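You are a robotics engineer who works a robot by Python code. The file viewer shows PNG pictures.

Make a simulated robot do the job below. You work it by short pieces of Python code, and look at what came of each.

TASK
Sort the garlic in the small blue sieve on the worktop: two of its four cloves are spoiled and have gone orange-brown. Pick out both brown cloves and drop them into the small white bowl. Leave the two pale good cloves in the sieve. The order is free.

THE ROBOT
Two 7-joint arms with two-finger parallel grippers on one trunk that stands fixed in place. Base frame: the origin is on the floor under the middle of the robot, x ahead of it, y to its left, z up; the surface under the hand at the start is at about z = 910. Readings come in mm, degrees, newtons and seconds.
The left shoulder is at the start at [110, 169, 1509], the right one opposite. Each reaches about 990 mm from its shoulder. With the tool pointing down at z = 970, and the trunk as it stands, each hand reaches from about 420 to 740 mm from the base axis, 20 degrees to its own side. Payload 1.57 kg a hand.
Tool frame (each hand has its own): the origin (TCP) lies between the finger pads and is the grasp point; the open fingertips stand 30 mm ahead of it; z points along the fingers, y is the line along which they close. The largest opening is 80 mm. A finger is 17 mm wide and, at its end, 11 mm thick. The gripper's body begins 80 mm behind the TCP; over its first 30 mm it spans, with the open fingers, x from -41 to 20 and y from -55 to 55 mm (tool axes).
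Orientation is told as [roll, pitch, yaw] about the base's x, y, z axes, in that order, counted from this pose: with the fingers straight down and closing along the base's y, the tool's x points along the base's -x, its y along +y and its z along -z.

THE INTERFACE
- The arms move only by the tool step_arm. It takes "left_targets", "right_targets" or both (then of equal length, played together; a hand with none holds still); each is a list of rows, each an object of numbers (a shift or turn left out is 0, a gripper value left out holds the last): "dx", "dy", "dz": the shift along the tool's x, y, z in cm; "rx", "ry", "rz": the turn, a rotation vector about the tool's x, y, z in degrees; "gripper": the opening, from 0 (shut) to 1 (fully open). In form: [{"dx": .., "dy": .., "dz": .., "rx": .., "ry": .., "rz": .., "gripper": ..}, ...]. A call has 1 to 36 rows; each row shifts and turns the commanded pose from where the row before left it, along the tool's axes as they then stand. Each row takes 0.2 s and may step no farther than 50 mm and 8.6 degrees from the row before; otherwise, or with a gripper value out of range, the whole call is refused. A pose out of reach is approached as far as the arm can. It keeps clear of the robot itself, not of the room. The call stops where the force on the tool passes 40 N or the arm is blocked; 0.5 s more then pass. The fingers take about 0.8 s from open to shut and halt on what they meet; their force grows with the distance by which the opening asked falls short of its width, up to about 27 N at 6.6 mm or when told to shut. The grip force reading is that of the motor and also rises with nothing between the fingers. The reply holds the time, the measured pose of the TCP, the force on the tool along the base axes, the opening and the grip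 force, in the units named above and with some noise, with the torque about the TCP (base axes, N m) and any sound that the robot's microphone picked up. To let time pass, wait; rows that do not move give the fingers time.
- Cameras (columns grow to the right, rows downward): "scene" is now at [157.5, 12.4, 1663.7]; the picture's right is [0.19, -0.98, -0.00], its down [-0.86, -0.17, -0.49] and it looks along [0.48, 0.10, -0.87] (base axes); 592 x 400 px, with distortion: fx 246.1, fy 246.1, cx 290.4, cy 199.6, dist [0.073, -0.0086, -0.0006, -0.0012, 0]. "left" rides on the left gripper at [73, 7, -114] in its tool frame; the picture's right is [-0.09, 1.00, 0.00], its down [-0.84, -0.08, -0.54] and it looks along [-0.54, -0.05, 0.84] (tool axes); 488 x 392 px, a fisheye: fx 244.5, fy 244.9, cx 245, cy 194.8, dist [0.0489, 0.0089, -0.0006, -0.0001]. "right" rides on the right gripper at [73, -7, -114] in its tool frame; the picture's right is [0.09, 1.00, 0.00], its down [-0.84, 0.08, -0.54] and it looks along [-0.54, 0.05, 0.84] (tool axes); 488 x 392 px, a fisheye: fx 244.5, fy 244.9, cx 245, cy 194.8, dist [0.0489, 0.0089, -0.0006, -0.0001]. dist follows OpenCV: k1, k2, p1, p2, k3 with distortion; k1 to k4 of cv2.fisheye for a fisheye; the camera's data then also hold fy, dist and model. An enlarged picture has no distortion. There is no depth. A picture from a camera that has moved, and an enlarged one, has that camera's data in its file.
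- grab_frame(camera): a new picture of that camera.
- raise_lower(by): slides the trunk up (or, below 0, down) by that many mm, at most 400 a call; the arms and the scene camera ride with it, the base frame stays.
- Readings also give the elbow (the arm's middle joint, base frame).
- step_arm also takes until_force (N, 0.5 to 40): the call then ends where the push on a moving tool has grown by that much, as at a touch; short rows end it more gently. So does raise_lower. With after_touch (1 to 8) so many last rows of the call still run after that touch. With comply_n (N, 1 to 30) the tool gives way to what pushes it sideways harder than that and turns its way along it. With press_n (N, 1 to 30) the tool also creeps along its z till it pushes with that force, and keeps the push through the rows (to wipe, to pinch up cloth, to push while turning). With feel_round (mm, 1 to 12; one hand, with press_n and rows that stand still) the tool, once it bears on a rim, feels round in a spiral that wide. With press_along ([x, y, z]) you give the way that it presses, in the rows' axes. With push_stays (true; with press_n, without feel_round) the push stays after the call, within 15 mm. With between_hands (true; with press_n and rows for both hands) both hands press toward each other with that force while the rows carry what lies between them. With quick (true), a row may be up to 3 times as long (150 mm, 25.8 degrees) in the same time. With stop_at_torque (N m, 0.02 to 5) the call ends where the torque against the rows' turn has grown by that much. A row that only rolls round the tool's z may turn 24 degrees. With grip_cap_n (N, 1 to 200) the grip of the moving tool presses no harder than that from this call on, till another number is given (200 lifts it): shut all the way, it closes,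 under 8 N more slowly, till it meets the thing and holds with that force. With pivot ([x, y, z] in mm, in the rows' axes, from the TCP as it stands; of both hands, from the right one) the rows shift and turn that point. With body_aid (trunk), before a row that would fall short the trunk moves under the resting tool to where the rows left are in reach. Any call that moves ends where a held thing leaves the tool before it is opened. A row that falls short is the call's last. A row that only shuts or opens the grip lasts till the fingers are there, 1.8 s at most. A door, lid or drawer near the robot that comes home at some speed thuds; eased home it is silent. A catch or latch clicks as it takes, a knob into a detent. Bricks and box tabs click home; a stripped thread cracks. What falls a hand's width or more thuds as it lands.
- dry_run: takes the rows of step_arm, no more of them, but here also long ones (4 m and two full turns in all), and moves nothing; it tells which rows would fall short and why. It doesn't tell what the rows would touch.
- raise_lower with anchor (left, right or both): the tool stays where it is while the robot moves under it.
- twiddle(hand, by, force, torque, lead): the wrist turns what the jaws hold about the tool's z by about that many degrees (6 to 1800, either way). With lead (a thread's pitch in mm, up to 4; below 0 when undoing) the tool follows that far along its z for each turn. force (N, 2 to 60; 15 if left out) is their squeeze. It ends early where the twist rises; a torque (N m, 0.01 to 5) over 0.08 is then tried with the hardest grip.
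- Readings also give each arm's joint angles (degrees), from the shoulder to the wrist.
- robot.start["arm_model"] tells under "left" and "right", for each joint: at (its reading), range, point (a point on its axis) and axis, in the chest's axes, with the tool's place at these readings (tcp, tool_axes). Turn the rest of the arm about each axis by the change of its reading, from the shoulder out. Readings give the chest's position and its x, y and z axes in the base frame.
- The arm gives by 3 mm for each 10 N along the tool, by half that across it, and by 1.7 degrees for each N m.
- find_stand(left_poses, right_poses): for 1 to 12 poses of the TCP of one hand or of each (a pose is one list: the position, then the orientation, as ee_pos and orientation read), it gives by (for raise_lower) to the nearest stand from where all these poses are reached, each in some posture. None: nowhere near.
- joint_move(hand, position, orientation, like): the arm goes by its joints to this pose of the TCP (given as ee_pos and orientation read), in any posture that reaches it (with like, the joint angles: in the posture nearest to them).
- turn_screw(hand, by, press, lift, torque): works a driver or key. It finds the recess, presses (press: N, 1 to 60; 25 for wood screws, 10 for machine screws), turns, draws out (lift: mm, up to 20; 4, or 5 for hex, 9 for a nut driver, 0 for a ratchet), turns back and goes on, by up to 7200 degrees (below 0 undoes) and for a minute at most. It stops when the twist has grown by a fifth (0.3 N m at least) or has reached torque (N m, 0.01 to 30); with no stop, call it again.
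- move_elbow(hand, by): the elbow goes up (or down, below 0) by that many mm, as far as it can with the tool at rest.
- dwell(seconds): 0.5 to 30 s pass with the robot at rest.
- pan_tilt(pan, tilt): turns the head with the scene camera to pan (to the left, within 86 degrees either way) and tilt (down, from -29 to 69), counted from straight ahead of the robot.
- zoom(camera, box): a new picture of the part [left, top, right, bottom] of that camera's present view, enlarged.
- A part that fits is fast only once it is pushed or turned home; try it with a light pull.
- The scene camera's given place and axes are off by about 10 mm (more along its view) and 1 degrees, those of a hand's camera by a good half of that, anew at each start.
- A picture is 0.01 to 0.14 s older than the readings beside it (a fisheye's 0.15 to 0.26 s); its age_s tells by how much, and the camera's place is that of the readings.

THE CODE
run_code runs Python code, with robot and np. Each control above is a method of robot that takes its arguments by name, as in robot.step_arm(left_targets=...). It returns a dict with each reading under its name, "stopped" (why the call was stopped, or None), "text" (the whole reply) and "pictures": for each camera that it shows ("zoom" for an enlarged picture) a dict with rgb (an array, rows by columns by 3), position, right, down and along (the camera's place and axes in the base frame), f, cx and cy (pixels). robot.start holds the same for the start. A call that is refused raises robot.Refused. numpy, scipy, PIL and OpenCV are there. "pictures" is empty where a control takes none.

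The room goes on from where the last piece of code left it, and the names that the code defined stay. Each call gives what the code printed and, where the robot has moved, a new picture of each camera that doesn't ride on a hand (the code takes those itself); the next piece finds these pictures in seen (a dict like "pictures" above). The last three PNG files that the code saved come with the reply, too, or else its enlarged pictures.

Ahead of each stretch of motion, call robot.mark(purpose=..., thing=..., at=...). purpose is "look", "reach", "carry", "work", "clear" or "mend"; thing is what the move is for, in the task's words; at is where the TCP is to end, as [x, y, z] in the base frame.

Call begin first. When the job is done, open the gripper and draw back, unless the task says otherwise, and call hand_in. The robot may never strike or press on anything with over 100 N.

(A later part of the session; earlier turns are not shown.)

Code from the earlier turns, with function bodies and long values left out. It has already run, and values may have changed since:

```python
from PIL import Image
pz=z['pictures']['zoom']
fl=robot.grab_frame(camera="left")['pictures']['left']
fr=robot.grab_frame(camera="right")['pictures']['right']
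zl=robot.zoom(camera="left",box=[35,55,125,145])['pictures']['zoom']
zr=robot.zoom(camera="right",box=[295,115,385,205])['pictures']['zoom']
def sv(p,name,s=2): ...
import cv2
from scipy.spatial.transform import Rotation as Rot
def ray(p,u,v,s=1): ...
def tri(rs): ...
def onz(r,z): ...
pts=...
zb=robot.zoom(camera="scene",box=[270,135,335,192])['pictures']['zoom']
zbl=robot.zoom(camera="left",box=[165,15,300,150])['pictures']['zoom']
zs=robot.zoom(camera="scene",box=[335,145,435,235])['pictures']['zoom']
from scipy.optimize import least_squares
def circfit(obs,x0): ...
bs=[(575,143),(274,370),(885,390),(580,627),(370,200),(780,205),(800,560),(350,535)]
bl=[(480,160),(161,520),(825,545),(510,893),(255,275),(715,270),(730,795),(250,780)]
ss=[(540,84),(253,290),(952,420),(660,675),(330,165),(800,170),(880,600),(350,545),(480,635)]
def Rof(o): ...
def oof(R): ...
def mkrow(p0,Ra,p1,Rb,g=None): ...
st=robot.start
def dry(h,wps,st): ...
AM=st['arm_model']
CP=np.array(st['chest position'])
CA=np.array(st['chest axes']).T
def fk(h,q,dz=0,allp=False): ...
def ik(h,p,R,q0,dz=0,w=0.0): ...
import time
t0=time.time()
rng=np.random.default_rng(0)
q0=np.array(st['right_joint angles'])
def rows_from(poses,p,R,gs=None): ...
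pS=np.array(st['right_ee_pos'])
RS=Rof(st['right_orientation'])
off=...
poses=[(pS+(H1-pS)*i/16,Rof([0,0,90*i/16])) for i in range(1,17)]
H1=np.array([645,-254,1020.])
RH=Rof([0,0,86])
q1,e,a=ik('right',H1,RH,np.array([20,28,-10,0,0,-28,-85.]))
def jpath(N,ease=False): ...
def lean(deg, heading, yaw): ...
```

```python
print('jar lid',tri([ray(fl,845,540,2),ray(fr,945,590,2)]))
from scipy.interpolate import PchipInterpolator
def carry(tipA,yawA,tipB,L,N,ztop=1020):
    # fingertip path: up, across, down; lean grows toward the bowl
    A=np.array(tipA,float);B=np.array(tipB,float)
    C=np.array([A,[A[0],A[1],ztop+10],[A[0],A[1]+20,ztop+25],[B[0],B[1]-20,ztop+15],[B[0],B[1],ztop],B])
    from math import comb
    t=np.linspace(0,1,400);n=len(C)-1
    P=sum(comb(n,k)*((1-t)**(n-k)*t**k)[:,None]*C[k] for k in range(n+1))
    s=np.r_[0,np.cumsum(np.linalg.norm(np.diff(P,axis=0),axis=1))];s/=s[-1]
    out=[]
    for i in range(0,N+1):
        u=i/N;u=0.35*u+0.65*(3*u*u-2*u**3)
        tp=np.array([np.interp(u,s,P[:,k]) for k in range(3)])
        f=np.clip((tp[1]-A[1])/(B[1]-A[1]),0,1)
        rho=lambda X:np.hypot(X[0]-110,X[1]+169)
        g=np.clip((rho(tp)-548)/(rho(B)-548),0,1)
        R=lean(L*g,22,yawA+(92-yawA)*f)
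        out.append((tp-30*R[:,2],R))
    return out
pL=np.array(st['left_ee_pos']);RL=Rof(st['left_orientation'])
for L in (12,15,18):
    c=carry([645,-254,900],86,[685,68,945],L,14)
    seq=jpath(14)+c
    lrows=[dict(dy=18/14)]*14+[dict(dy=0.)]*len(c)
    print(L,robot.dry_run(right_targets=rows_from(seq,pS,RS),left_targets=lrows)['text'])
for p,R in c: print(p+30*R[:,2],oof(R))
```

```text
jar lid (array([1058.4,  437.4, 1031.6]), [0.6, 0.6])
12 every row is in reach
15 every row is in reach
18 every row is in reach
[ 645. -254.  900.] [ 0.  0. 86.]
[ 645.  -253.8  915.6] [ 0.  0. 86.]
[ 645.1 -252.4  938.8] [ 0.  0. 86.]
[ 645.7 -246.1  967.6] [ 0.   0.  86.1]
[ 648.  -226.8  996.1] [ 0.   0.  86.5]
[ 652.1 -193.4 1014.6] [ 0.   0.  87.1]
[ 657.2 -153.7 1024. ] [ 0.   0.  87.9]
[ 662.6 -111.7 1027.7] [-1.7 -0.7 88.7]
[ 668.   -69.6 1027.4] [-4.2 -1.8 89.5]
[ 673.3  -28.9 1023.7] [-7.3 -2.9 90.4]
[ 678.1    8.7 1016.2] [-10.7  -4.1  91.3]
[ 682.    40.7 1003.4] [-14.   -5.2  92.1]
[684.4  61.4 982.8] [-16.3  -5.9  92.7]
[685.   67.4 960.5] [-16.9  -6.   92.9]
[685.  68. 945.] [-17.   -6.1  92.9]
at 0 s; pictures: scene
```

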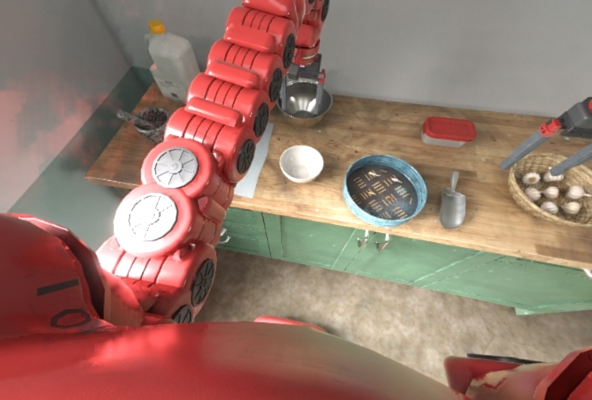

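```python
zbr=robot.zoom(camera="right",box=[405,150,480,225])['pictures']['zoom']
H1=np.array([645,-254,995.]);RH=Rof([0,0,86])
q1,e,a=ik('right',H1,RH,np.array([20,28,-10,0,0,-28,-85.]))
N=15
seq=jpath(N,True)
gs=[1+(0.42-1)*min(1,(i+1)/10) for i in range(N)]
rr=rows_from(seq,pS,RS,gs)
u=np.arange(N+1)/N;u=3*u*u-2*u**3
lr=[dict(dy=float(17*d)) for d in np.diff(u)]
print(max(np.linalg.norm([r['rx'],r['ry'],r['rz']]) for r in rr),max(np.linalg.norm([r['dx'],r['dy'],r['dz']]) for r in rr))
t=robot.dry_run(right_targets=rr,left_targets=lr)['text'];print(t)
if 'every row' in t:
    robot.mark(purpose="reach",thing="first brown clove",at=H1.tolist())
    r=robot.step_arm(right_targets=rr,left_targets=lr);print(r['text'])
    cmd=(H1.copy(),RH.copy())
    g1=robot.grab_frame(camera="right");f1=g1['pictures']['right'];sv(f1,'r.png');print(g1['text'])
```

```text
7.265753852665974 2.9757957200099145
every row is in reach
time_s: 4.5
left_ee_pos: [721.2, 251.7, 1197.2]
left_orientation: [0.0, 0.1, -0.1]
left_wrist_force: [-0.9, 0.6, -0.3]
left_moment: [0.01, 0.02, -0.01]
left_width: 79.9
left_grip_force: 0.0
left_joint angles: [16.4, 33.8, -5.7, 2.5, 2.4, -37.0, -4.3]
left_elbow: [523.2, 240.7, 1434.9]
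right_ee_pos: [644.4, -249.4, 997.4]
right_orientation: [0.0, 0.0, 86.1]
right_wrist_force: [-0.3, 0.1, 0.3]
right_moment: [-0.03, 0.01, -0.02]
right_width: 33.6
right_grip_force: 0.2
right_joint angles: [56.3, 31.0, -32.5, -4.3, 2.9, -24.7, -78.1]
right_elbow: [465.9, -272.3, 1335.3]
left joints allow a turn about the tool's z of: [160.0, -180.0]
right joints allow a turn about the tool's z of: [260.0, -90.0]
trunk travel left (down, up): [-823.0, 67.0]
chest position: [4.7, -1.9, 1425.5]
chest axes: [[1.0, 0.0, -0.0035], [0.0, 1.0, 0.0002], [0.0035, -0.0002, 1.0]]
head pan, tilt: [11.1, 60.5]
taken
at 4 s; pictures: scene, r.png
```

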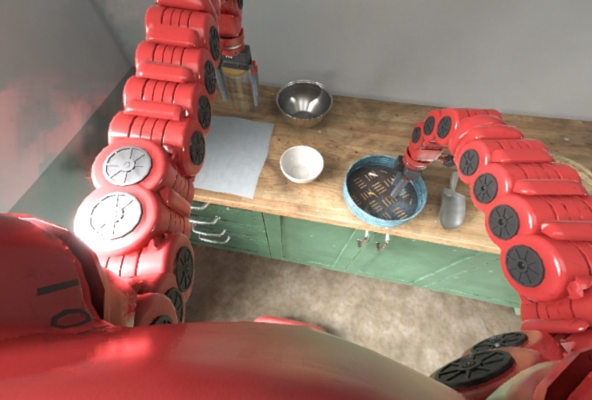

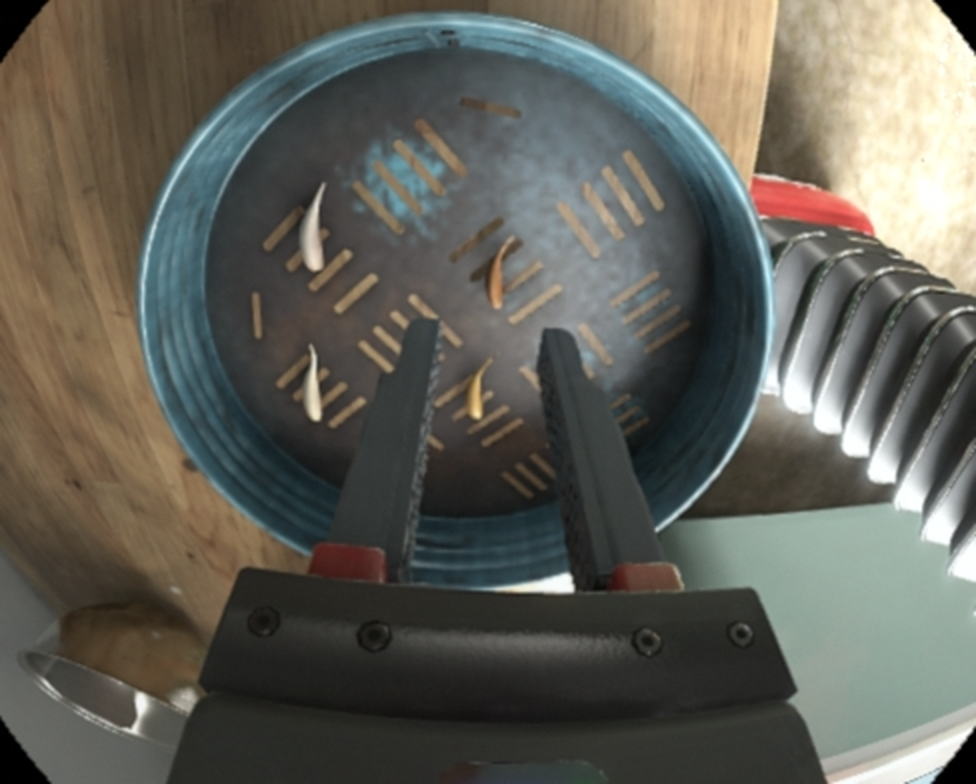

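```python
r1=r
zr1=robot.zoom(camera="right",box=[140,70,300,230])['pictures']['zoom'];sv(zr1,'r.png')
fl1=robot.grab_frame(camera="left")['pictures']['left']
def proj(p,X,s=1):
    d=np.array(X,float)-p['position'];c=np.array([d@p['right'],d@p['down'],d@p['along']])
    m=p.get('model');K=np.array([[p['f'],0,p['cx']],[0,p.get('fy',p['f']),p['cy']],[0,0,1.]])
    if m=='fisheye': uv=cv2.fisheye.projectPoints(c.reshape(1,1,3),np.zeros(3),np.zeros(3),K,np.array(p['dist'],float))[0].ravel()
    elif m=='radial': uv=cv2.projectPoints(c.reshape(1,1,3),np.zeros(3),np.zeros(3),K,np.array(p['dist'],float))[0].ravel()
    else: uv=(K@c)[:2]/c[2]
    return (uv+0.5)*s-0.5
u,v=proj(fl1,[665,-235,935]);print(u,v)
zl1=robot.zoom(camera="left",box=[max(0,int(u-35)),int(v-35),int(u+35),int(v+35)])['pictures']['zoom'];sv(zl1,'l.png')
zs1=robot.zoom(camera="scene",box=[365,165,420,210])['pictures']['zoom'];sv(zs1,'z1.png')
for f in (zr1,zl1,zs1): print({k:(v.tolist() if hasattr(v,'tolist') else v) for k,v in f.items() if k!='rgb'},f['rgb'].shape)
```

```text
6.981894436667858 120.49419498872149
{'position': [646.3, -322.5, 1110.5], 'right': [-0.9998, -0.0238, -0.0021], 'down': [-0.0212, 0.8408, 0.5409], 'along': [-0.0111, 0.5408, -0.8411], 'f': 660.9, 'cx': 324.7, 'cy': 386.2, 'age_s': 0.198} (488, 488, 3)
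{'position': [649.8, 257.8, 1313.3], 'right': [0.0938, 0.9956, -0.001], 'down': [0.8388, -0.0785, 0.5387], 'along': [0.5362, -0.0514, -0.8425], 'f': 1011.4, 'cx': 1551.3, 'cy': 694.4, 'age_s': 0.189} (488, 488, 3)
{'position': [157.9, 13.8, 1665.8], 'right': [0.1922, -0.9814, -0.0009], 'down': [-0.8561, -0.1673, -0.489], 'along': [0.4797, 0.0947, -0.8723], 'f': 2199.3, 'cx': -604.7, 'cy': 306.6, 'age_s': 0.112} (399, 592, 3)
at 4 s; pictures: r.png, l.png, z1.png
```

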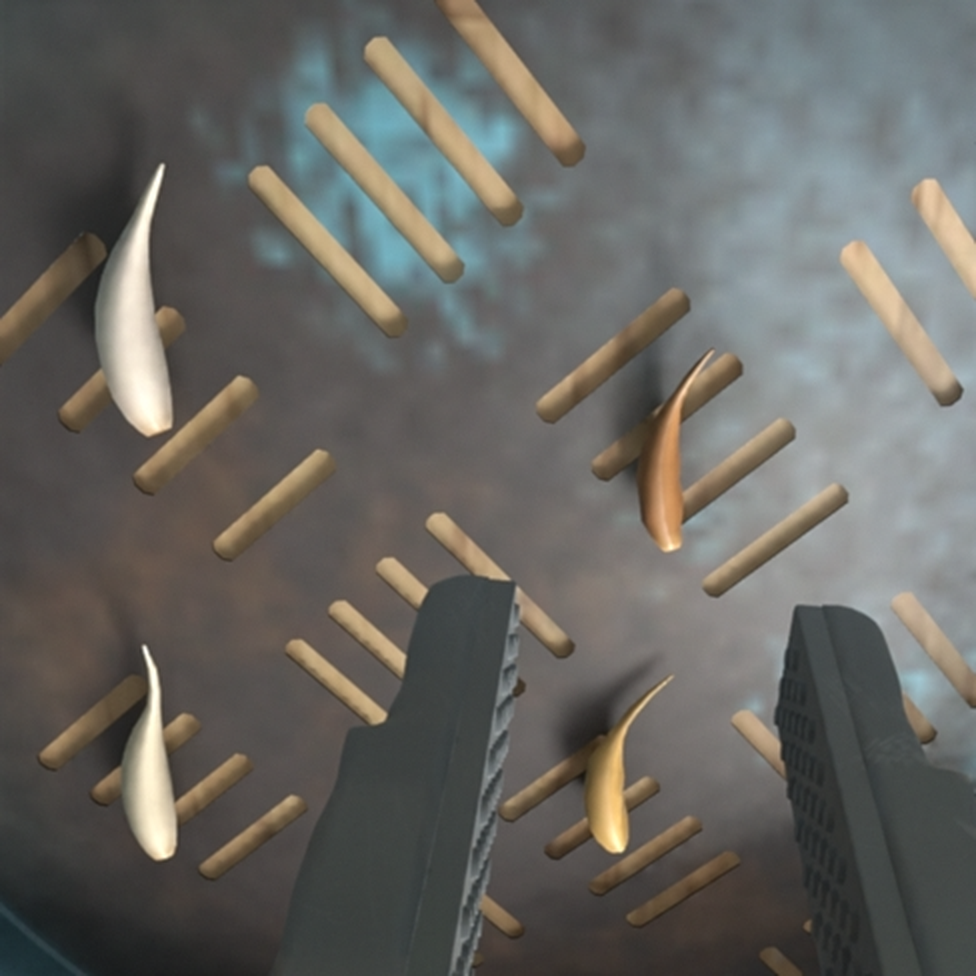

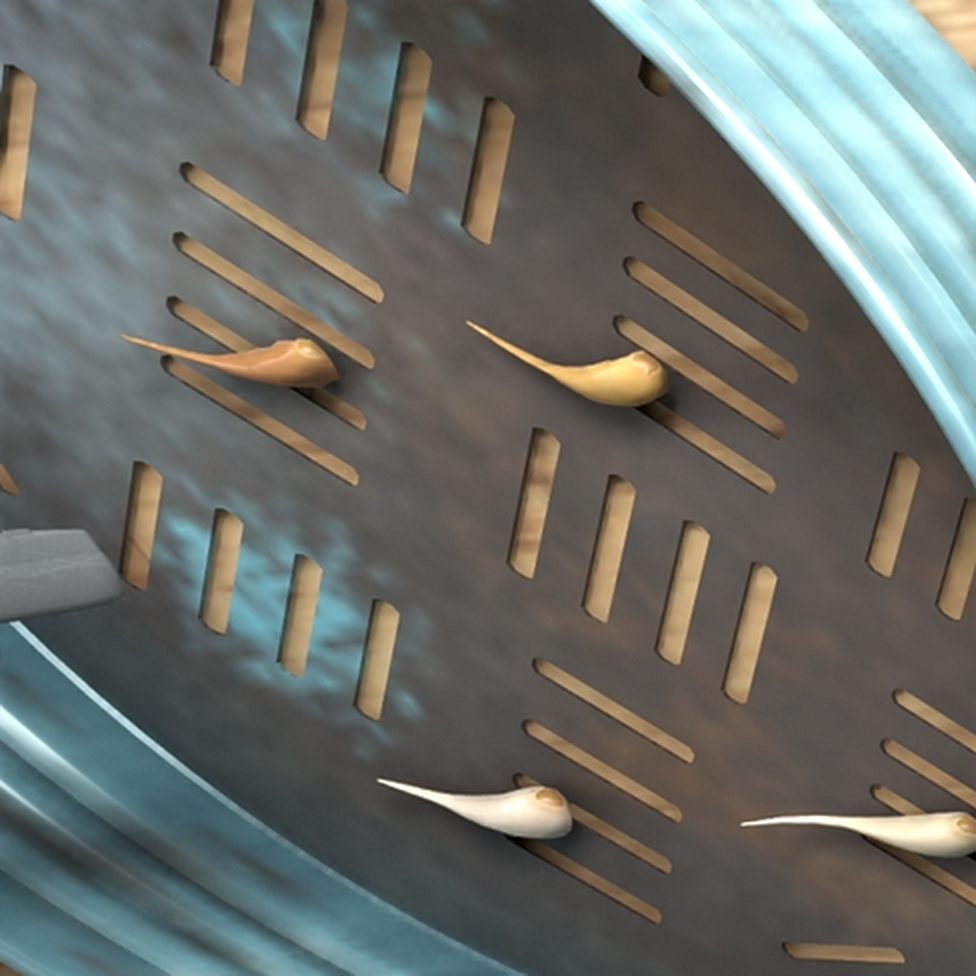

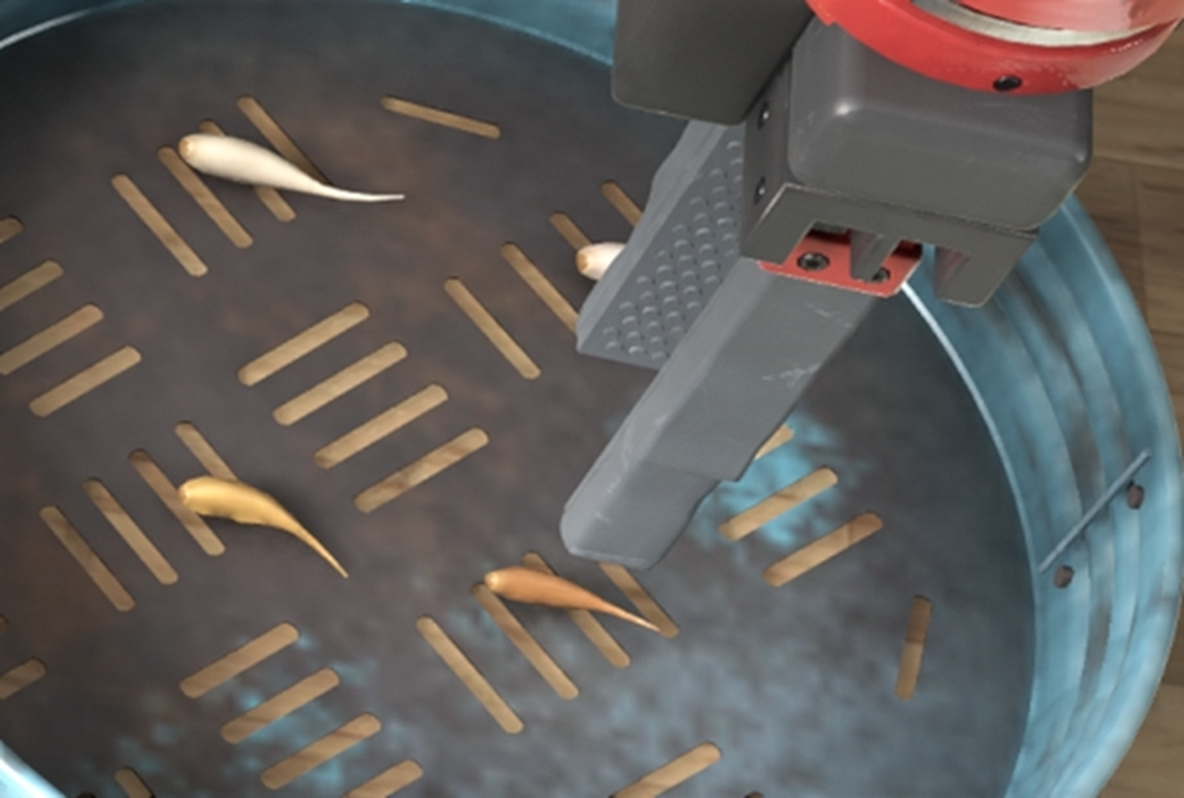

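```python
obs=[]
for k,(a,b,c) in pts.items(): obs+=[(k,'S',pz,a),(k,'L',zl,b),(k,'R',zr,c)]
def add(cam,p,d):
    for k,uv in d.items(): obs.append((k,cam,p,uv))
add('S',pz,dict(Broot=(734,237),o4a=(727,551),o4b=(840,676),o3a=(668,585),o3b=(783,712),o2b=(721,750),o1a=(542,662),o1b=(655,791)))
add('R',zr,dict(o4a=(235,423),o4b=(181,326),o3a=(287,389),o3b=(235,290),o2b=(292,253),o1a=(404,314),o1b=(355,212)))
add('L',zl,dict(Broot=(520,750),o4a=(413,518),o4b=(300,433),o3a=(428,478),o3b=(313,391),o2b=(327,344),o1a=(459,385),o1b=(343,293)))
add('R',zr1,dict(Yroot=(617,849),Ytip=(673,677),Oroot=(670,547),Otip=(714,349),Aroot=(163,856),Atip=(144,646),Btip=(162,164),Broot=(157,431),s1=(568,651),s2=(432,519),s4=(291,645),o4a=(543,415),o4b=(683,295),o3a=(598,473),o3b=(736,360),o2b=(789,425),o1a=(708,590),o1b=(842,489)))
add('L',zl1,dict(o4a=(353,480),o4b=(166,361),o3a=(362,425),o3b=(171,301),o2b=(177,237),o1a=(379,298),o1b=(185,167),Yroot=(643,361),Ytip=(467,322),Oroot=(309,349),Otip=(122,337),Atip=(741,824),Btip=(378,781),Broot=(548,797),s1=(547,432),s2=(520,574),s3=(765,566),s4=(735,699)))
add('S',zs,dict(knot=(346,61)));add('L',fl,dict(knot=(286,336)))
def pose(r,h='right'): return np.array(r[h+'_ee_pos']),Rof(r[h+'_orientation'])
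# finger corners: (cam,pic,reading,sx,sy,uv)
fobs=[('R',zr1,r1,1,-1,(516,582)),('R',zr1,r1,1,1,(797,606)),('R',zr,st,1,1,(95,592)),('R',zr,st,-1,1,(45,775)),('R',fr,st,1,-1,(374,316)),('S',zs1,r1,-1,-1,(578,347))]
def corr(p,e):
    Rc=np.array([p['right'],p['down'],p['along']]).T
    Rn=Rc@cv2.Rodrigues(np.radians(e[3:6]))[0]
    q=dict(p);q['position']=np.array(p['position'])+Rc@e[:3];q['right'],q['down'],q['along']=Rn.T;return q
def BA():
    names=sorted({o[0] for o in obs});ci={'S':0,'L':6,'R':12}
    X0=[tri([ray(o[2],*o[3],2) for o in obs if o[0]==n])[0] for n in names]
    def f(x):
        r=[];cache={}
        def C(c,p):
            if id(p) not in cache: cache[id(p)]=corr(p,x[ci[c]:ci[c]+6])
            return cache[id(p)]
        X=x[20:].reshape(-1,3)
        for k,c,p,uv in obs:
            P=X[names.index(k)];q=C(c,p);dep=(P-q['position'])@q['along']
            sig=0.25+np.linalg.norm(P-q['position'])/1200
            r+=list((proj(q,P,2)-uv)/(2*p['f'])*dep/sig)
        for c,p,rd,sx,sy,uv in fobs:
            T,R=pose(rd);P=T+R@[sx*x[18],sy*rd['right_width']/2,x[19]];q=C(c,p);dep=(P-q['position'])@q['along']
            r+=list((proj(q,P,2)-uv)/(2*p['f'])*dep/(0.5 if c=='R' else 1.0))
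        r+=list(x[:18]/np.array([7,7,12,.7,.7,.7]+[4,4,6,.45,.45,.45]*2));r+=[(x[18]-8)/1.5,(x[19]-30)/0.7]
        zz=np.array([X[i,2] for i,n in enumerate(names) if n[0] in 'so']);r+=list((zz-zz.mean())/0.7)
        return np.array(r)
    s=least_squares(f,np.r_[np.zeros(18),8,30,np.ravel(X0)])
    cov=np.linalg.inv(s.jac.T@s.jac);sd=np.sqrt(np.diag(cov))
    E={c:s.x[i:i+6] for c,i in ci.items()}
    print({c:np.round(e,2).tolist() for c,e in E.items()},s.x[18:20],'rms',np.sqrt(np.mean(s.fun**2)),'finger res',s.fun[2*len(obs):2*len(obs)+2*len(fobs)])
    PX={n:s.x[20+3*i:23+3*i] for i,n in enumerate(names)}
    for i,n in enumerate(names): print(n,PX[n],sd[20+3*i:23+3*i])
    return E,PX
E,PX=BA()
```

```text
{'S': [9.77, -0.13, 16.62, -0.14, 0.58, 0.15], 'L': [-10.56, 1.38, -5.07, -0.03, 0.5, 0.04], 'R': [-2.55, -3.59, -4.61, -0.16, 0.85, 0.16]} [ 8.7 30. ] rms 0.6473240662651293 finger res [ 1.5  3.2  0.4  3.  -0.3 -2.9 -0.5 -0.4 -1.8 -3.3 -0.2 -0.5]
Aroot [ 731.1 -181.8  917.4] [0.6 0.7 1.4]
Atip [ 726.6 -225.5  918.5] [0.5 0.6 1.3]
Broot [ 718.7 -261.1  916.9] [0.5 0.6 1.4]
Btip [ 713.1 -297.6  912.4] [0.5 0.6 1.4]
Oroot [ 641.1 -243.6  915.7] [0.3 0.5 1.3]
Otip [ 635.9 -275.1  915.5] [0.4 0.5 1.3]
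Yroot [ 648.3 -184.9  917.4] [0.4 0.6 1.2]
Ytip [ 639.3 -217.8  911.4] [0.4 0.6 1.3]
knot [ 827.3 -132.9  910.2] [2.2 1.9 3.6]
o1a [ 633.9 -233.3  908.6] [0.4 0.5 1.3]
o1b [ 613.1 -251.   908.3] [0.4 0.5 1.3]
o2b [ 622.7 -261.5  908.3] [0.4 0.5 1.3]
o3a [ 652.7 -253.3  908.4] [0.4 0.5 1.3]
o3b [ 631.7 -271.3  908.2] [0.4 0.5 1.3]
o4a [ 661.3 -262.6  908.5] [0.4 0.5 1.3]
o4b [ 640.4 -280.7  908. ] [0.4 0.5 1.3]
s1 [ 657.4 -220.9  908.7] [0.4 0.6 1.3]
s2 [ 679.6 -244.6  908.3] [0.4 0.5 1.3]
s3 [ 682.7 -197.5  908.8] [0.5 0.7 1.3]
s4 [ 705.3 -220.9  908.3] [0.5 0.6 1.3]
at 4 s; pictures: none, as the robot has not moved
```

```python
def ortho(p,c,z,half=30,sc=12):
    n=int(2*half*sc);g=(np.arange(n)+0.5)/sc-half
    Xs=c[0]-g[:,None]+0*g[None,:];Ys=c[1]-g[None,:]+0*g[:,None]
    D=np.stack([Xs,Ys,np.full_like(Xs,z)],-1)-p['position']
    w=D@p['along'];u=p['f']*(D@p['right'])/w+p['cx'];v=p['f']*(D@p['down'])/w+p['cy']
    im=cv2.remap(p['rgb'],u.astype('f4'),v.astype('f4'),cv2.INTER_CUBIC).copy()
    for k in range(-half,half+1,5):
        t=int((k+half)*sc)
        cv2.line(im,(t,0),(t,n),(0,200,0),1);cv2.line(im,(0,t),(n,t),(0,200,0),1)
        cv2.putText(im,str(int(c[1]-k)),(t+2,12),0,0.4,(255,255,0));cv2.putText(im,str(int(c[0]-k)),(2,t-2),0,0.4,(255,255,0))
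    return im
c1=corr(zr1,E['R'])
Image.fromarray(np.hstack([ortho(c1,[645,-200],913.5,25),ortho(c1,[640,-255],913,25)])).save('o.png')
S=lambda p:corr(p,E['S']);Lc=lambda p:corr(p,E['L']);Rc=lambda p:corr(p,E['R'])
print('bowl rim',circfit([(S(zb),bs),(Lc(zbl),bl)],[660,70,970,70]))
print('bowl floor',circfit([(S(zb),[(565,408),(436,510),(697,515),(470,435),(660,435)]),(Lc(zbl),[(500,391),(378,530),(637,535),(512,682)])],[660,70,915,30]))
print('sieve rim',circfit([(S(zs),ss),(Lc(fl),[(125,35),(19,170),(160,333),(60,65),(70,290)]),(Rc(f1),[(440,13),(138,300),(775,290),(240,90),(660,95)])],[670,-220,970,130]))
T,R=pose(r1)
for uv in ((516,582),(797,606)):
    print(R.T@(onz(ray(c1,*uv,2),T[2]-30)-T))
```

```text
bowl rim (array([689.1,  58.8, 977.6,  74. ]), np.float64(2.102480493303446))
bowl floor (array([688.3,  60. , 921.8,  33.7]), np.float64(1.02691307483704))
sieve rim (array([ 660.2, -225.1,  954.9,  129.4]), np.float64(4.401290666466608))
[ 10.4 -17.6  30. ]
[10.3 16.3 30. ]
at 4 s; pictures: o.png
```

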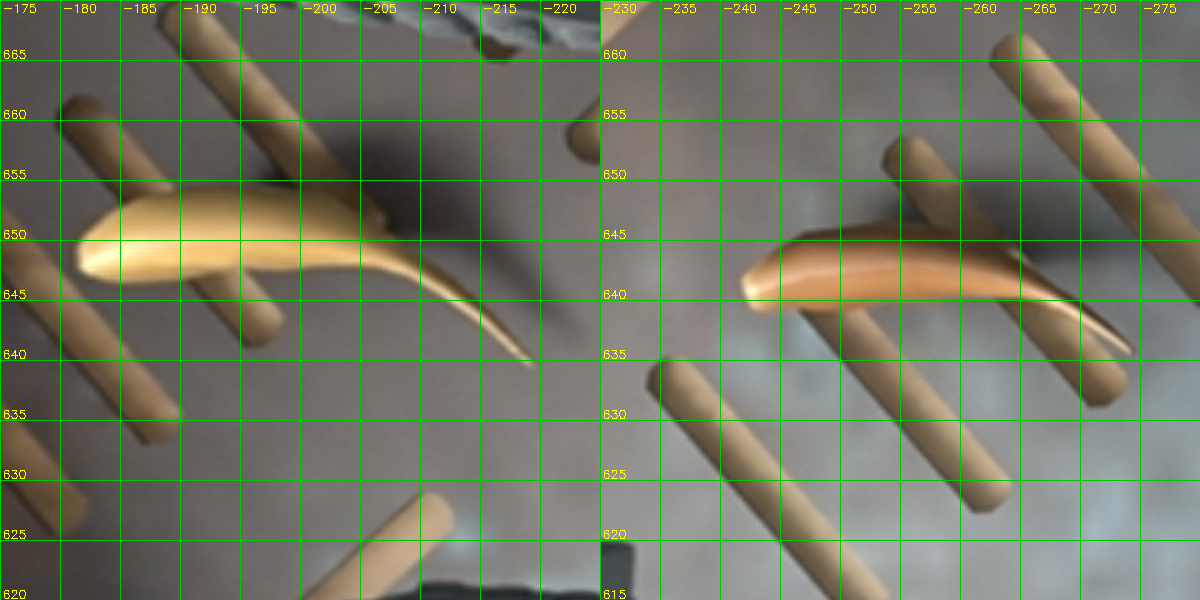

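```python
def line(r,P,R1,N,g0=None,g1=None):
    p,R=pose(r);P=np.array(P,float);rv=Rot.from_matrix(R.T@R1).as_rotvec()
    us=[(lambda u:0.4*u+0.6*(3*u*u-2*u**3))(i/N) for i in range(1,N+1)]
    poses=[(p+(P-p)*u,R@Rot.from_rotvec(rv*u).as_matrix()) for u in us]
    return rows_from(poses,p,R,None if g1 is None else [g1]*N)
def show(r):
    print({k:r[k] for k in ('stopped','time_s','right_ee_pos','right_orientation','right_wrist_force','right_width','right_grip_force','right_joint angles','chest position')})
    print([l for l in r['text'].split('\n') if 'sound' in l.lower() or 'heard' in l.lower()])
rows=line(r1,[642.6,-252.5,953],Rof([0,0,91]),4,g1=0.3)
robot.mark(purpose="reach",thing="first brown clove",at=[642.6,-252.5,940])
r2=robot.step_arm(right_targets=rows);show(r2)
zr2=robot.zoom(camera="right",box=[170,85,330,245])['pictures']['zoom'];sv(zr2,'r.png')
zl2=robot.zoom(camera="left",box=[0,90,42,150])['pictures']['zoom'];sv(zl2,'l.png')
zs2=robot.zoom(camera="scene",box=[365,165,420,210])['pictures']['zoom'];sv(zs2,'z1.png')
print(zr2['position'])
for k,P in PX.items(): print(k,proj(Rc(zr2),P,2))
```

```text
{'stopped': None, 'time_s': 5.7, 'right_ee_pos': [642.4, -254.1, 952.8], 'right_orientation': [0.1, -0.2, 91.0], 'right_wrist_force': [0.4, 0.2, 0.0], 'right_width': 24.5, 'right_grip_force': 0.0, 'right_joint angles': [51.4, 29.3, -28.5, -5.1, -1.7, -22.7, -84.7], 'chest position': [4.9, -1.8, 1425.5]}
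[]
[ 652.  -327.8 1066.9]
Aroot [-179.9  918.7]
Atip [-194.   682.3]
Broot [-164.7  432.1]
Btip [-140.9  104. ]
Oroot [467.4 613.2]
Otip [542.3 388.1]
Yroot [374.8 944.2]
Ytip [457.5 752.9]
knot [-711.6 1060.3]
o1a [508.5 655. ]
o1b [680.6 556.1]
o2b [624.1 478. ]
o3a [386.4 512.5]
o3b [566.8 398.4]
o4a [325.  440.3]
o4b [508.4 317.5]
s1 [333.9 713.6]
s2 [178.8 551.4]
s3 [156.7 826.5]
s4 [ -6.2 683. ]
at 6 s; pictures: scene, r.png, l.png, z1.png
```

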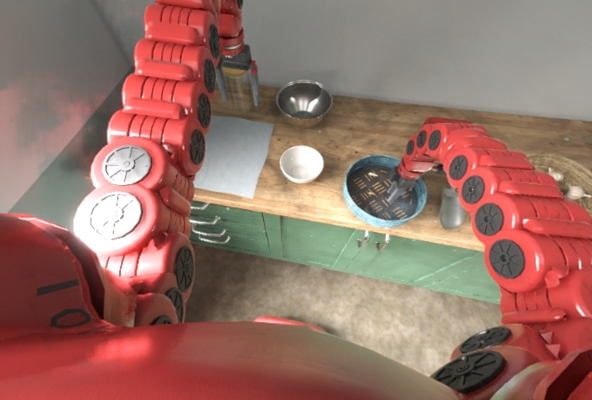

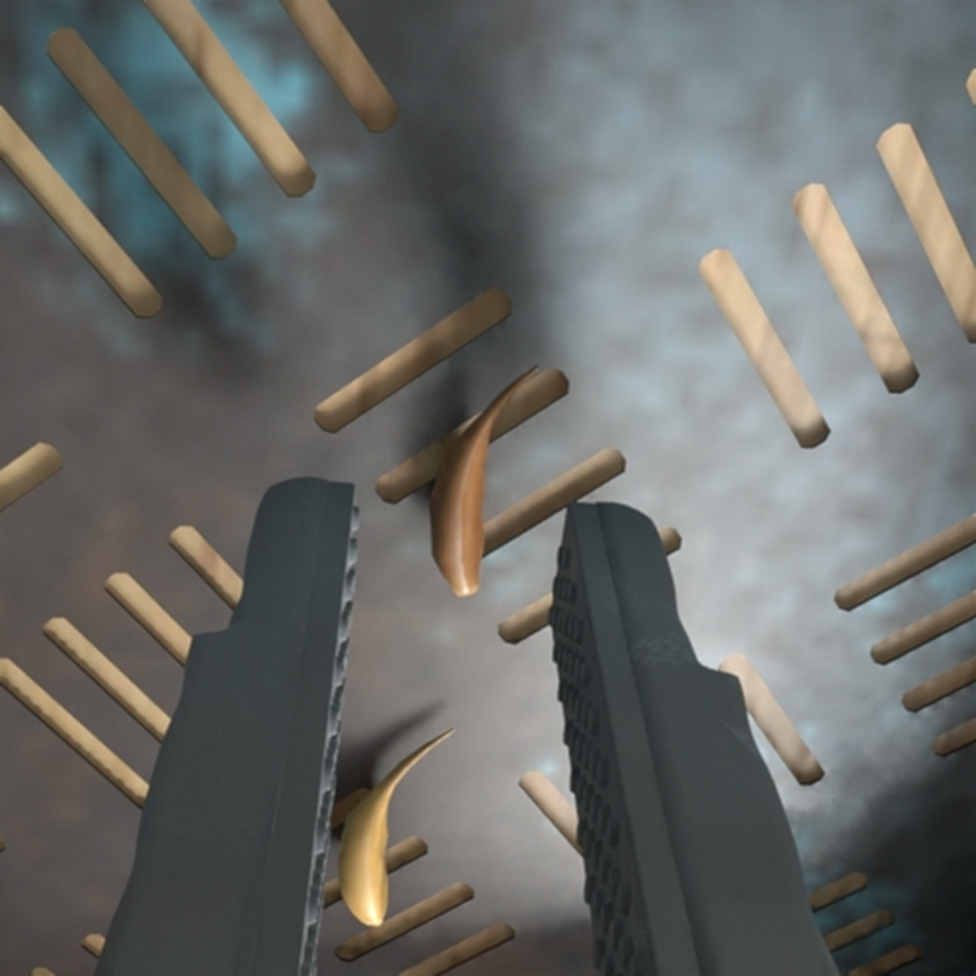

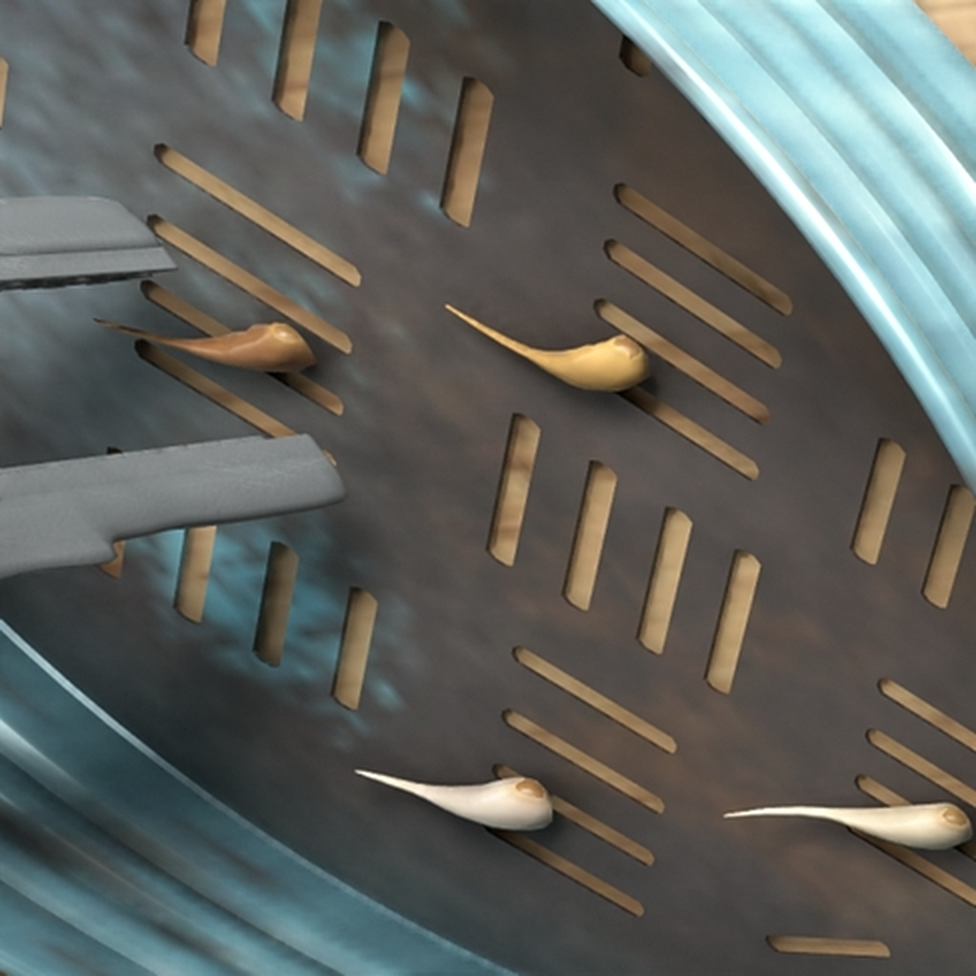

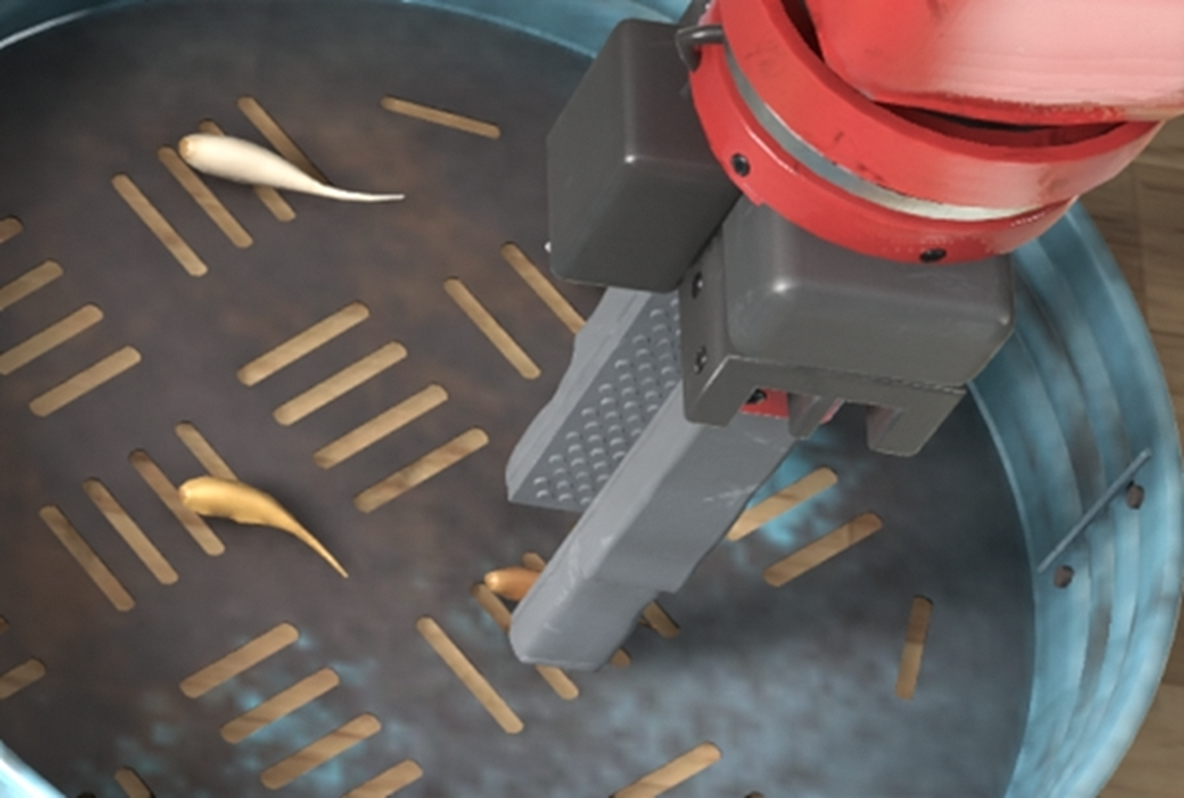

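```python
add('R',zr2,dict(Oroot=(465,591),Otip=(537,366),Yroot=(372,921),Ytip=(454,730),o1a=(505,635),o1b=(675,537),o2b=(619,456),o3a=(383,494),o3b=(561,376),o4a=(320,422),o4b=(504,296),s2=(177,533)))
add('L',zl2,dict(Oroot=(283,333),Otip=(95,321),Yroot=(624,345),Ytip=(445,306),Btip=(356,772),Broot=(528,789),Atip=(725,815),Aroot=(953,815),o1a=(356,281),o1b=(159,149),o2b=(151,220),o3a=(339,410),o3b=(145,285),o4b=(140,345),s1=(527,417),s2=(500,561),s3=(748,553),s4=(717,689)))
add('S',zs2,dict(Oroot=(488,581),Yroot=(183,495),Ytip=(347,577),Aroot=(183,148),Atip=(403,197),s1=(359,506),s2=(484,434),s3=(242,380),s4=(365,309),o1a=(423,621),o1b=(518,728)))
fobs+=[('R',zr2,r2,1,-1,(352,485)),('R',zr2,r2,1,1,(570,503)),('L',zl2,r2,-1,1,(178,268)),('L',zl2,r2,-1,-1,(308,435)),('S',zs2,r2,-1,-1,(509,499))]
picrd={id(zr):st,id(fr):st,id(zr1):r1,id(zr2):r2}
def BA2(rds):
    names=sorted({o[0] for o in obs});ci={'S':0,'L':6,'R':12};nr=len(rds);n0=21+6*nr+6
    X0=[PX[n] for n in names]
    idx=lambda rd:[i for i,a in enumerate(rds) if a is rd][0]
    def hp(x,rd):
        T,R=pose(rd);e=x[21+6*idx(rd):27+6*idx(rd)];dR=cv2.Rodrigues(np.radians(e[3:]))[0];return T,R,e[:3],dR
    def cam(x,c,p):
        q=corr(p,x[ci[c]:ci[c]+6])
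        if c=='R':
            T,R,dt,dR=hp(x,picrd[id(p)]);q['position']=T+dt+dR@(q['position']-T)
            for k in ('right','down','along'): q[k]=dR@q[k]
        if c=='L' and p['position'][1]>200: q=corr(q,x[n0-6:n0])
        return q
    def f(x):
        r=[];cache={}
        def C(c,p):
            if id(p) not in cache: cache[id(p)]=cam(x,c,p)
            return cache[id(p)]
        X=x[n0:].reshape(-1,3)
        for k,c,p,uv in obs:
            P=X[names.index(k)];q=C(c,p);dep=(P-q['position'])@q['along']
            sig=0.15+np.linalg.norm(P-q['position'])/2000
            r+=list((proj(q,P,2)-uv)/(2*p['f'])*dep/sig)
        for c,p,rd,sx,sy,uv in fobs:
            T,R,dt,dR=hp(x,rd);P=T+dt+dR@R@[sx*x[18],sy*(rd['right_width']/2+x[20]),x[19]];q=C(c,p);dep=(P-q['position'])@q['along']
            r+=list((proj(q,P,2)-uv)/(2*p['f'])*dep/(0.3 if c=='R' else 0.5))
        r+=list(x[:18]/np.array([7,7,12,.7,.7,.7]+[4,4,6,.45,.45,.45]*2));r+=[(x[18]-8)/1.5,(x[19]-30)/0.3,x[20]/0.5]
        r+=list(x[21:n0]/np.array([1.5,1.5,1,.2,.2,.2]*(nr+1)))
        zz=np.array([X[i,2] for i,n in enumerate(names) if n[0] in 'so']);r+=list((zz-zz.mean())/0.5)
        return np.array(r)
    s=least_squares(f,np.r_[np.zeros(18),8,30,0,np.zeros(6*nr+6),np.ravel(X0)],loss='soft_l1')
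    x=s.x;P2={n:x[n0+3*i:n0+3+3*i] for i,n in enumerate(names)}
    print(np.round(x[:21],2).tolist(),'\n',x[21:n0].reshape(-1,6),'rms',np.sqrt(np.mean(s.fun**2)),'finger res',s.fun[2*len(obs):2*len(obs)+2*len(fobs)])
    T,R,dt,dR=hp(x,rds[-1])
    for n in ('Oroot','Otip','Yroot','Ytip','o1a','o3a','o3b','s1','s3'): print(n,P2[n]-dt)
    q=cam(x,'R',[o[2] for o in obs if o[1]=='R'][-1]);q['position']=q['position']-dt
    return x,P2,q
xb,P2,c2=BA2([st,r1,r2])
Image.fromarray(np.hstack([ortho(c2,[645,-200],913.5,25),ortho(c2,[640,-255],913,25)])).save('o.png')
```

```text
[7.88, 2.22, 12.7, -0.06, 0.63, -0.14, -1.72, -1.09, -3.28, -0.21, -0.38, -0.5, -1.41, -3.15, -6.5, -0.38, 0.69, -0.12, 9.09, 30.0, 0.53] 
 [[-0.4 -0.1 -0.3  0.  -0.   0.1]
 [ 0.5 -0.6 -0.5 -0.   0.  -0. ]
 [ 0.   1.5  1.3  0.1  0.1 -0.2]
 [ 0.8 -0.4  0.6 -0.   0.1  0.2]] rms 1.0412260114675773 finger res [-0.7  1.1 -0.2  1.6 -1.9 -8.1 -2.9 -2.3 -5.1 -9.7 -0.9 -0.7  4.8  0.1
  2.6  0.3 -0.7 -2.  -1.2 -2.8 -2.9  0. ]
Oroot [ 640.9 -245.3  915.2]
Otip [ 636.  -277.   915.4]
Yroot [ 648.2 -185.9  916.2]
Ytip [ 639.3 -219.3  910.5]
o1a [ 633.9 -234.9  908. ]
o3a [ 652.8 -254.9  908.1]
o3b [ 631.8 -273.3  907.9]
s1 [ 657.6 -222.2  908. ]
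s3 [ 682.9 -198.5  908. ]
at 6 s; pictures: o.png
```

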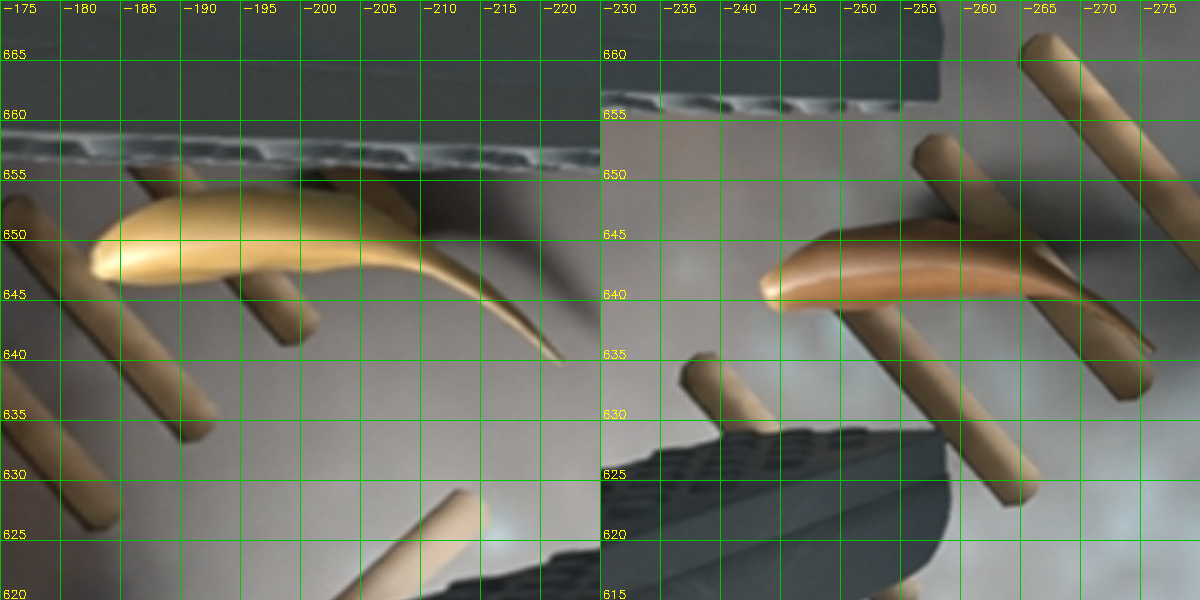

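```python
p,R=pose(r2);P=np.array([642.6,-254.6,939.2])
poses=[(p+(P-p)*u,R) for u in (0.36,0.68,0.88,1.0)]
r3=robot.step_arm(right_targets=rows_from(poses,p,R),until_force=3);show(r3)
if r3['stopped'] is None and abs(r3['right_ee_pos'][2]-939.2)<1.3 and abs(r3['right_wrist_force'][2])<2:
    r4=robot.step_arm(right_targets=[dict(gripper=0.)],grip_cap_n=8);show(r4)
zr3=robot.zoom(camera="right",box=[195,115,305,225])['pictures']['zoom'];sv(zr3,'r.png')
zl3=robot.zoom(camera="left",box=[0,90,42,150])['pictures']['zoom'];sv(zl3,'l.png')
```

```text
{'stopped': "stopped in row 4 (right hand): the force on the tool changed by as much as was asked; the commanded pose now lies on the row's line, as far along as the tool got", 'time_s': 7.1, 'right_ee_pos': [644.7, -256.5, 944.2], 'right_orientation': [0.0, -0.2, 91.0], 'right_wrist_force': [0.9, -0.6, 2.3], 'right_width': 23.9, 'right_grip_force': 0.0, 'right_joint angles': [50.1, 28.9, -27.4, -5.3, -2.8, -22.3, -85.2], 'chest position': [5.0, -1.9, 1425.4]}
[]
at 7 s; pictures: scene, r.png, l.png
```

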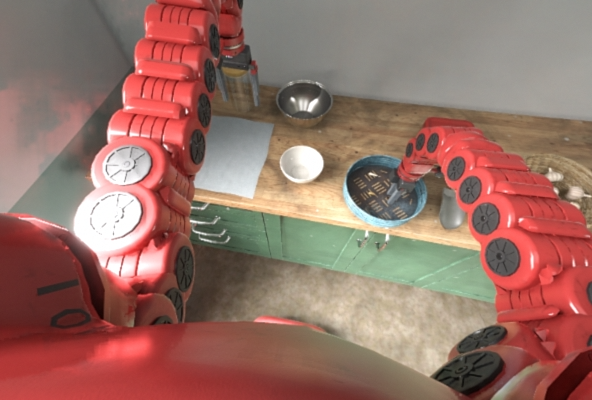

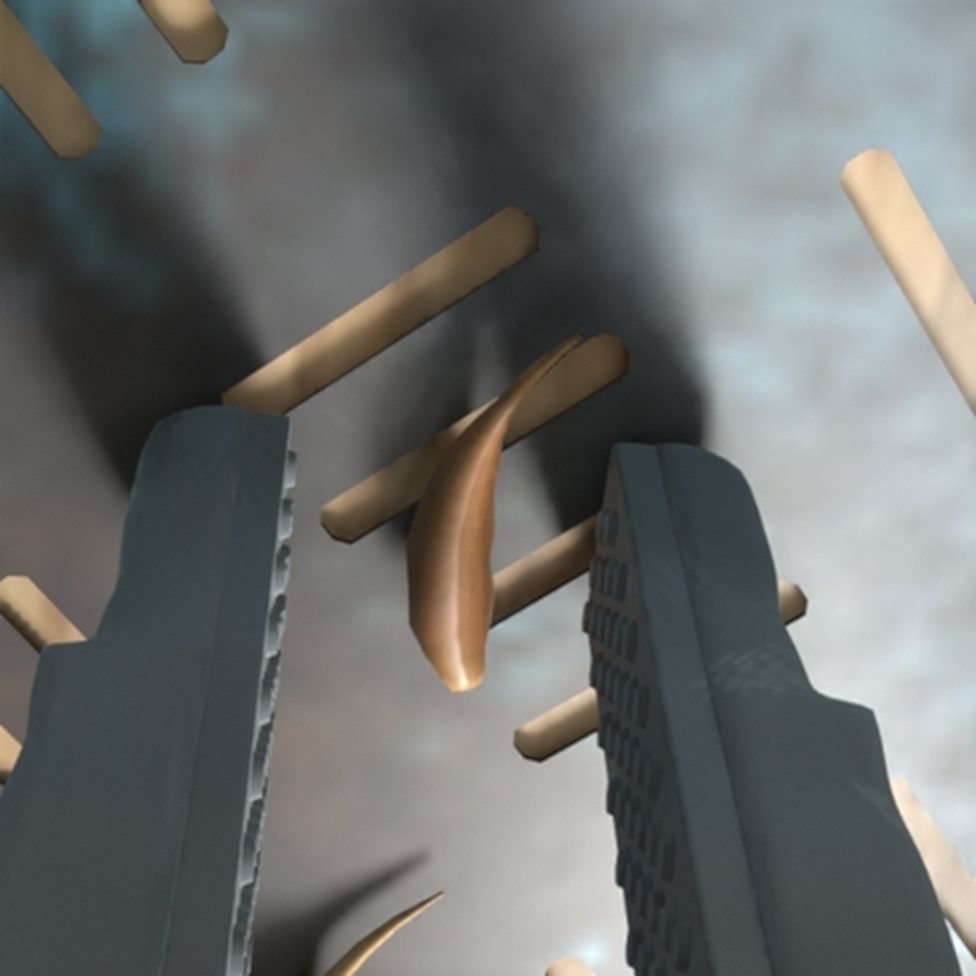

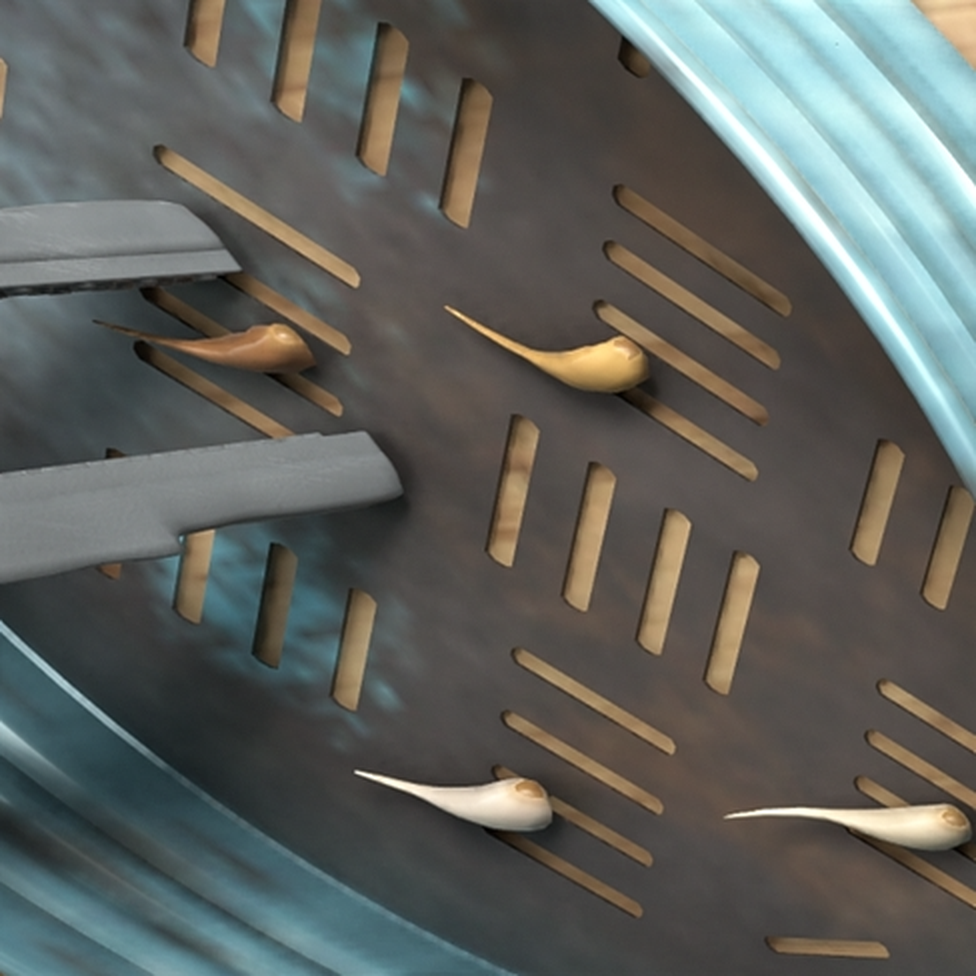

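```python
r4=robot.step_arm(right_targets=[dict(dz=-0.11),dict(gripper=0.)],grip_cap_n=8);show(r4)
zr4=robot.zoom(camera="right",box=[195,115,305,225])['pictures']['zoom'];sv(zr4,'r.png')
zl4=robot.zoom(camera="left",box=[0,90,42,150])['pictures']['zoom'];sv(zl4,'l.png')
```

```text
{'stopped': None, 'time_s': 8.7, 'right_ee_pos': [643.6, -255.8, 945.0], 'right_orientation': [0.2, -0.2, 90.9], 'right_wrist_force': [-0.3, -0.7, 0.8], 'right_width': 5.3, 'right_grip_force': 10.2, 'right_joint angles': [49.9, 28.9, -27.3, -5.1, -2.8, -22.5, -85.1], 'chest position': [4.6, -1.9, 1425.5]}
[]
at 9 s; pictures: scene, r.png, l.png
```

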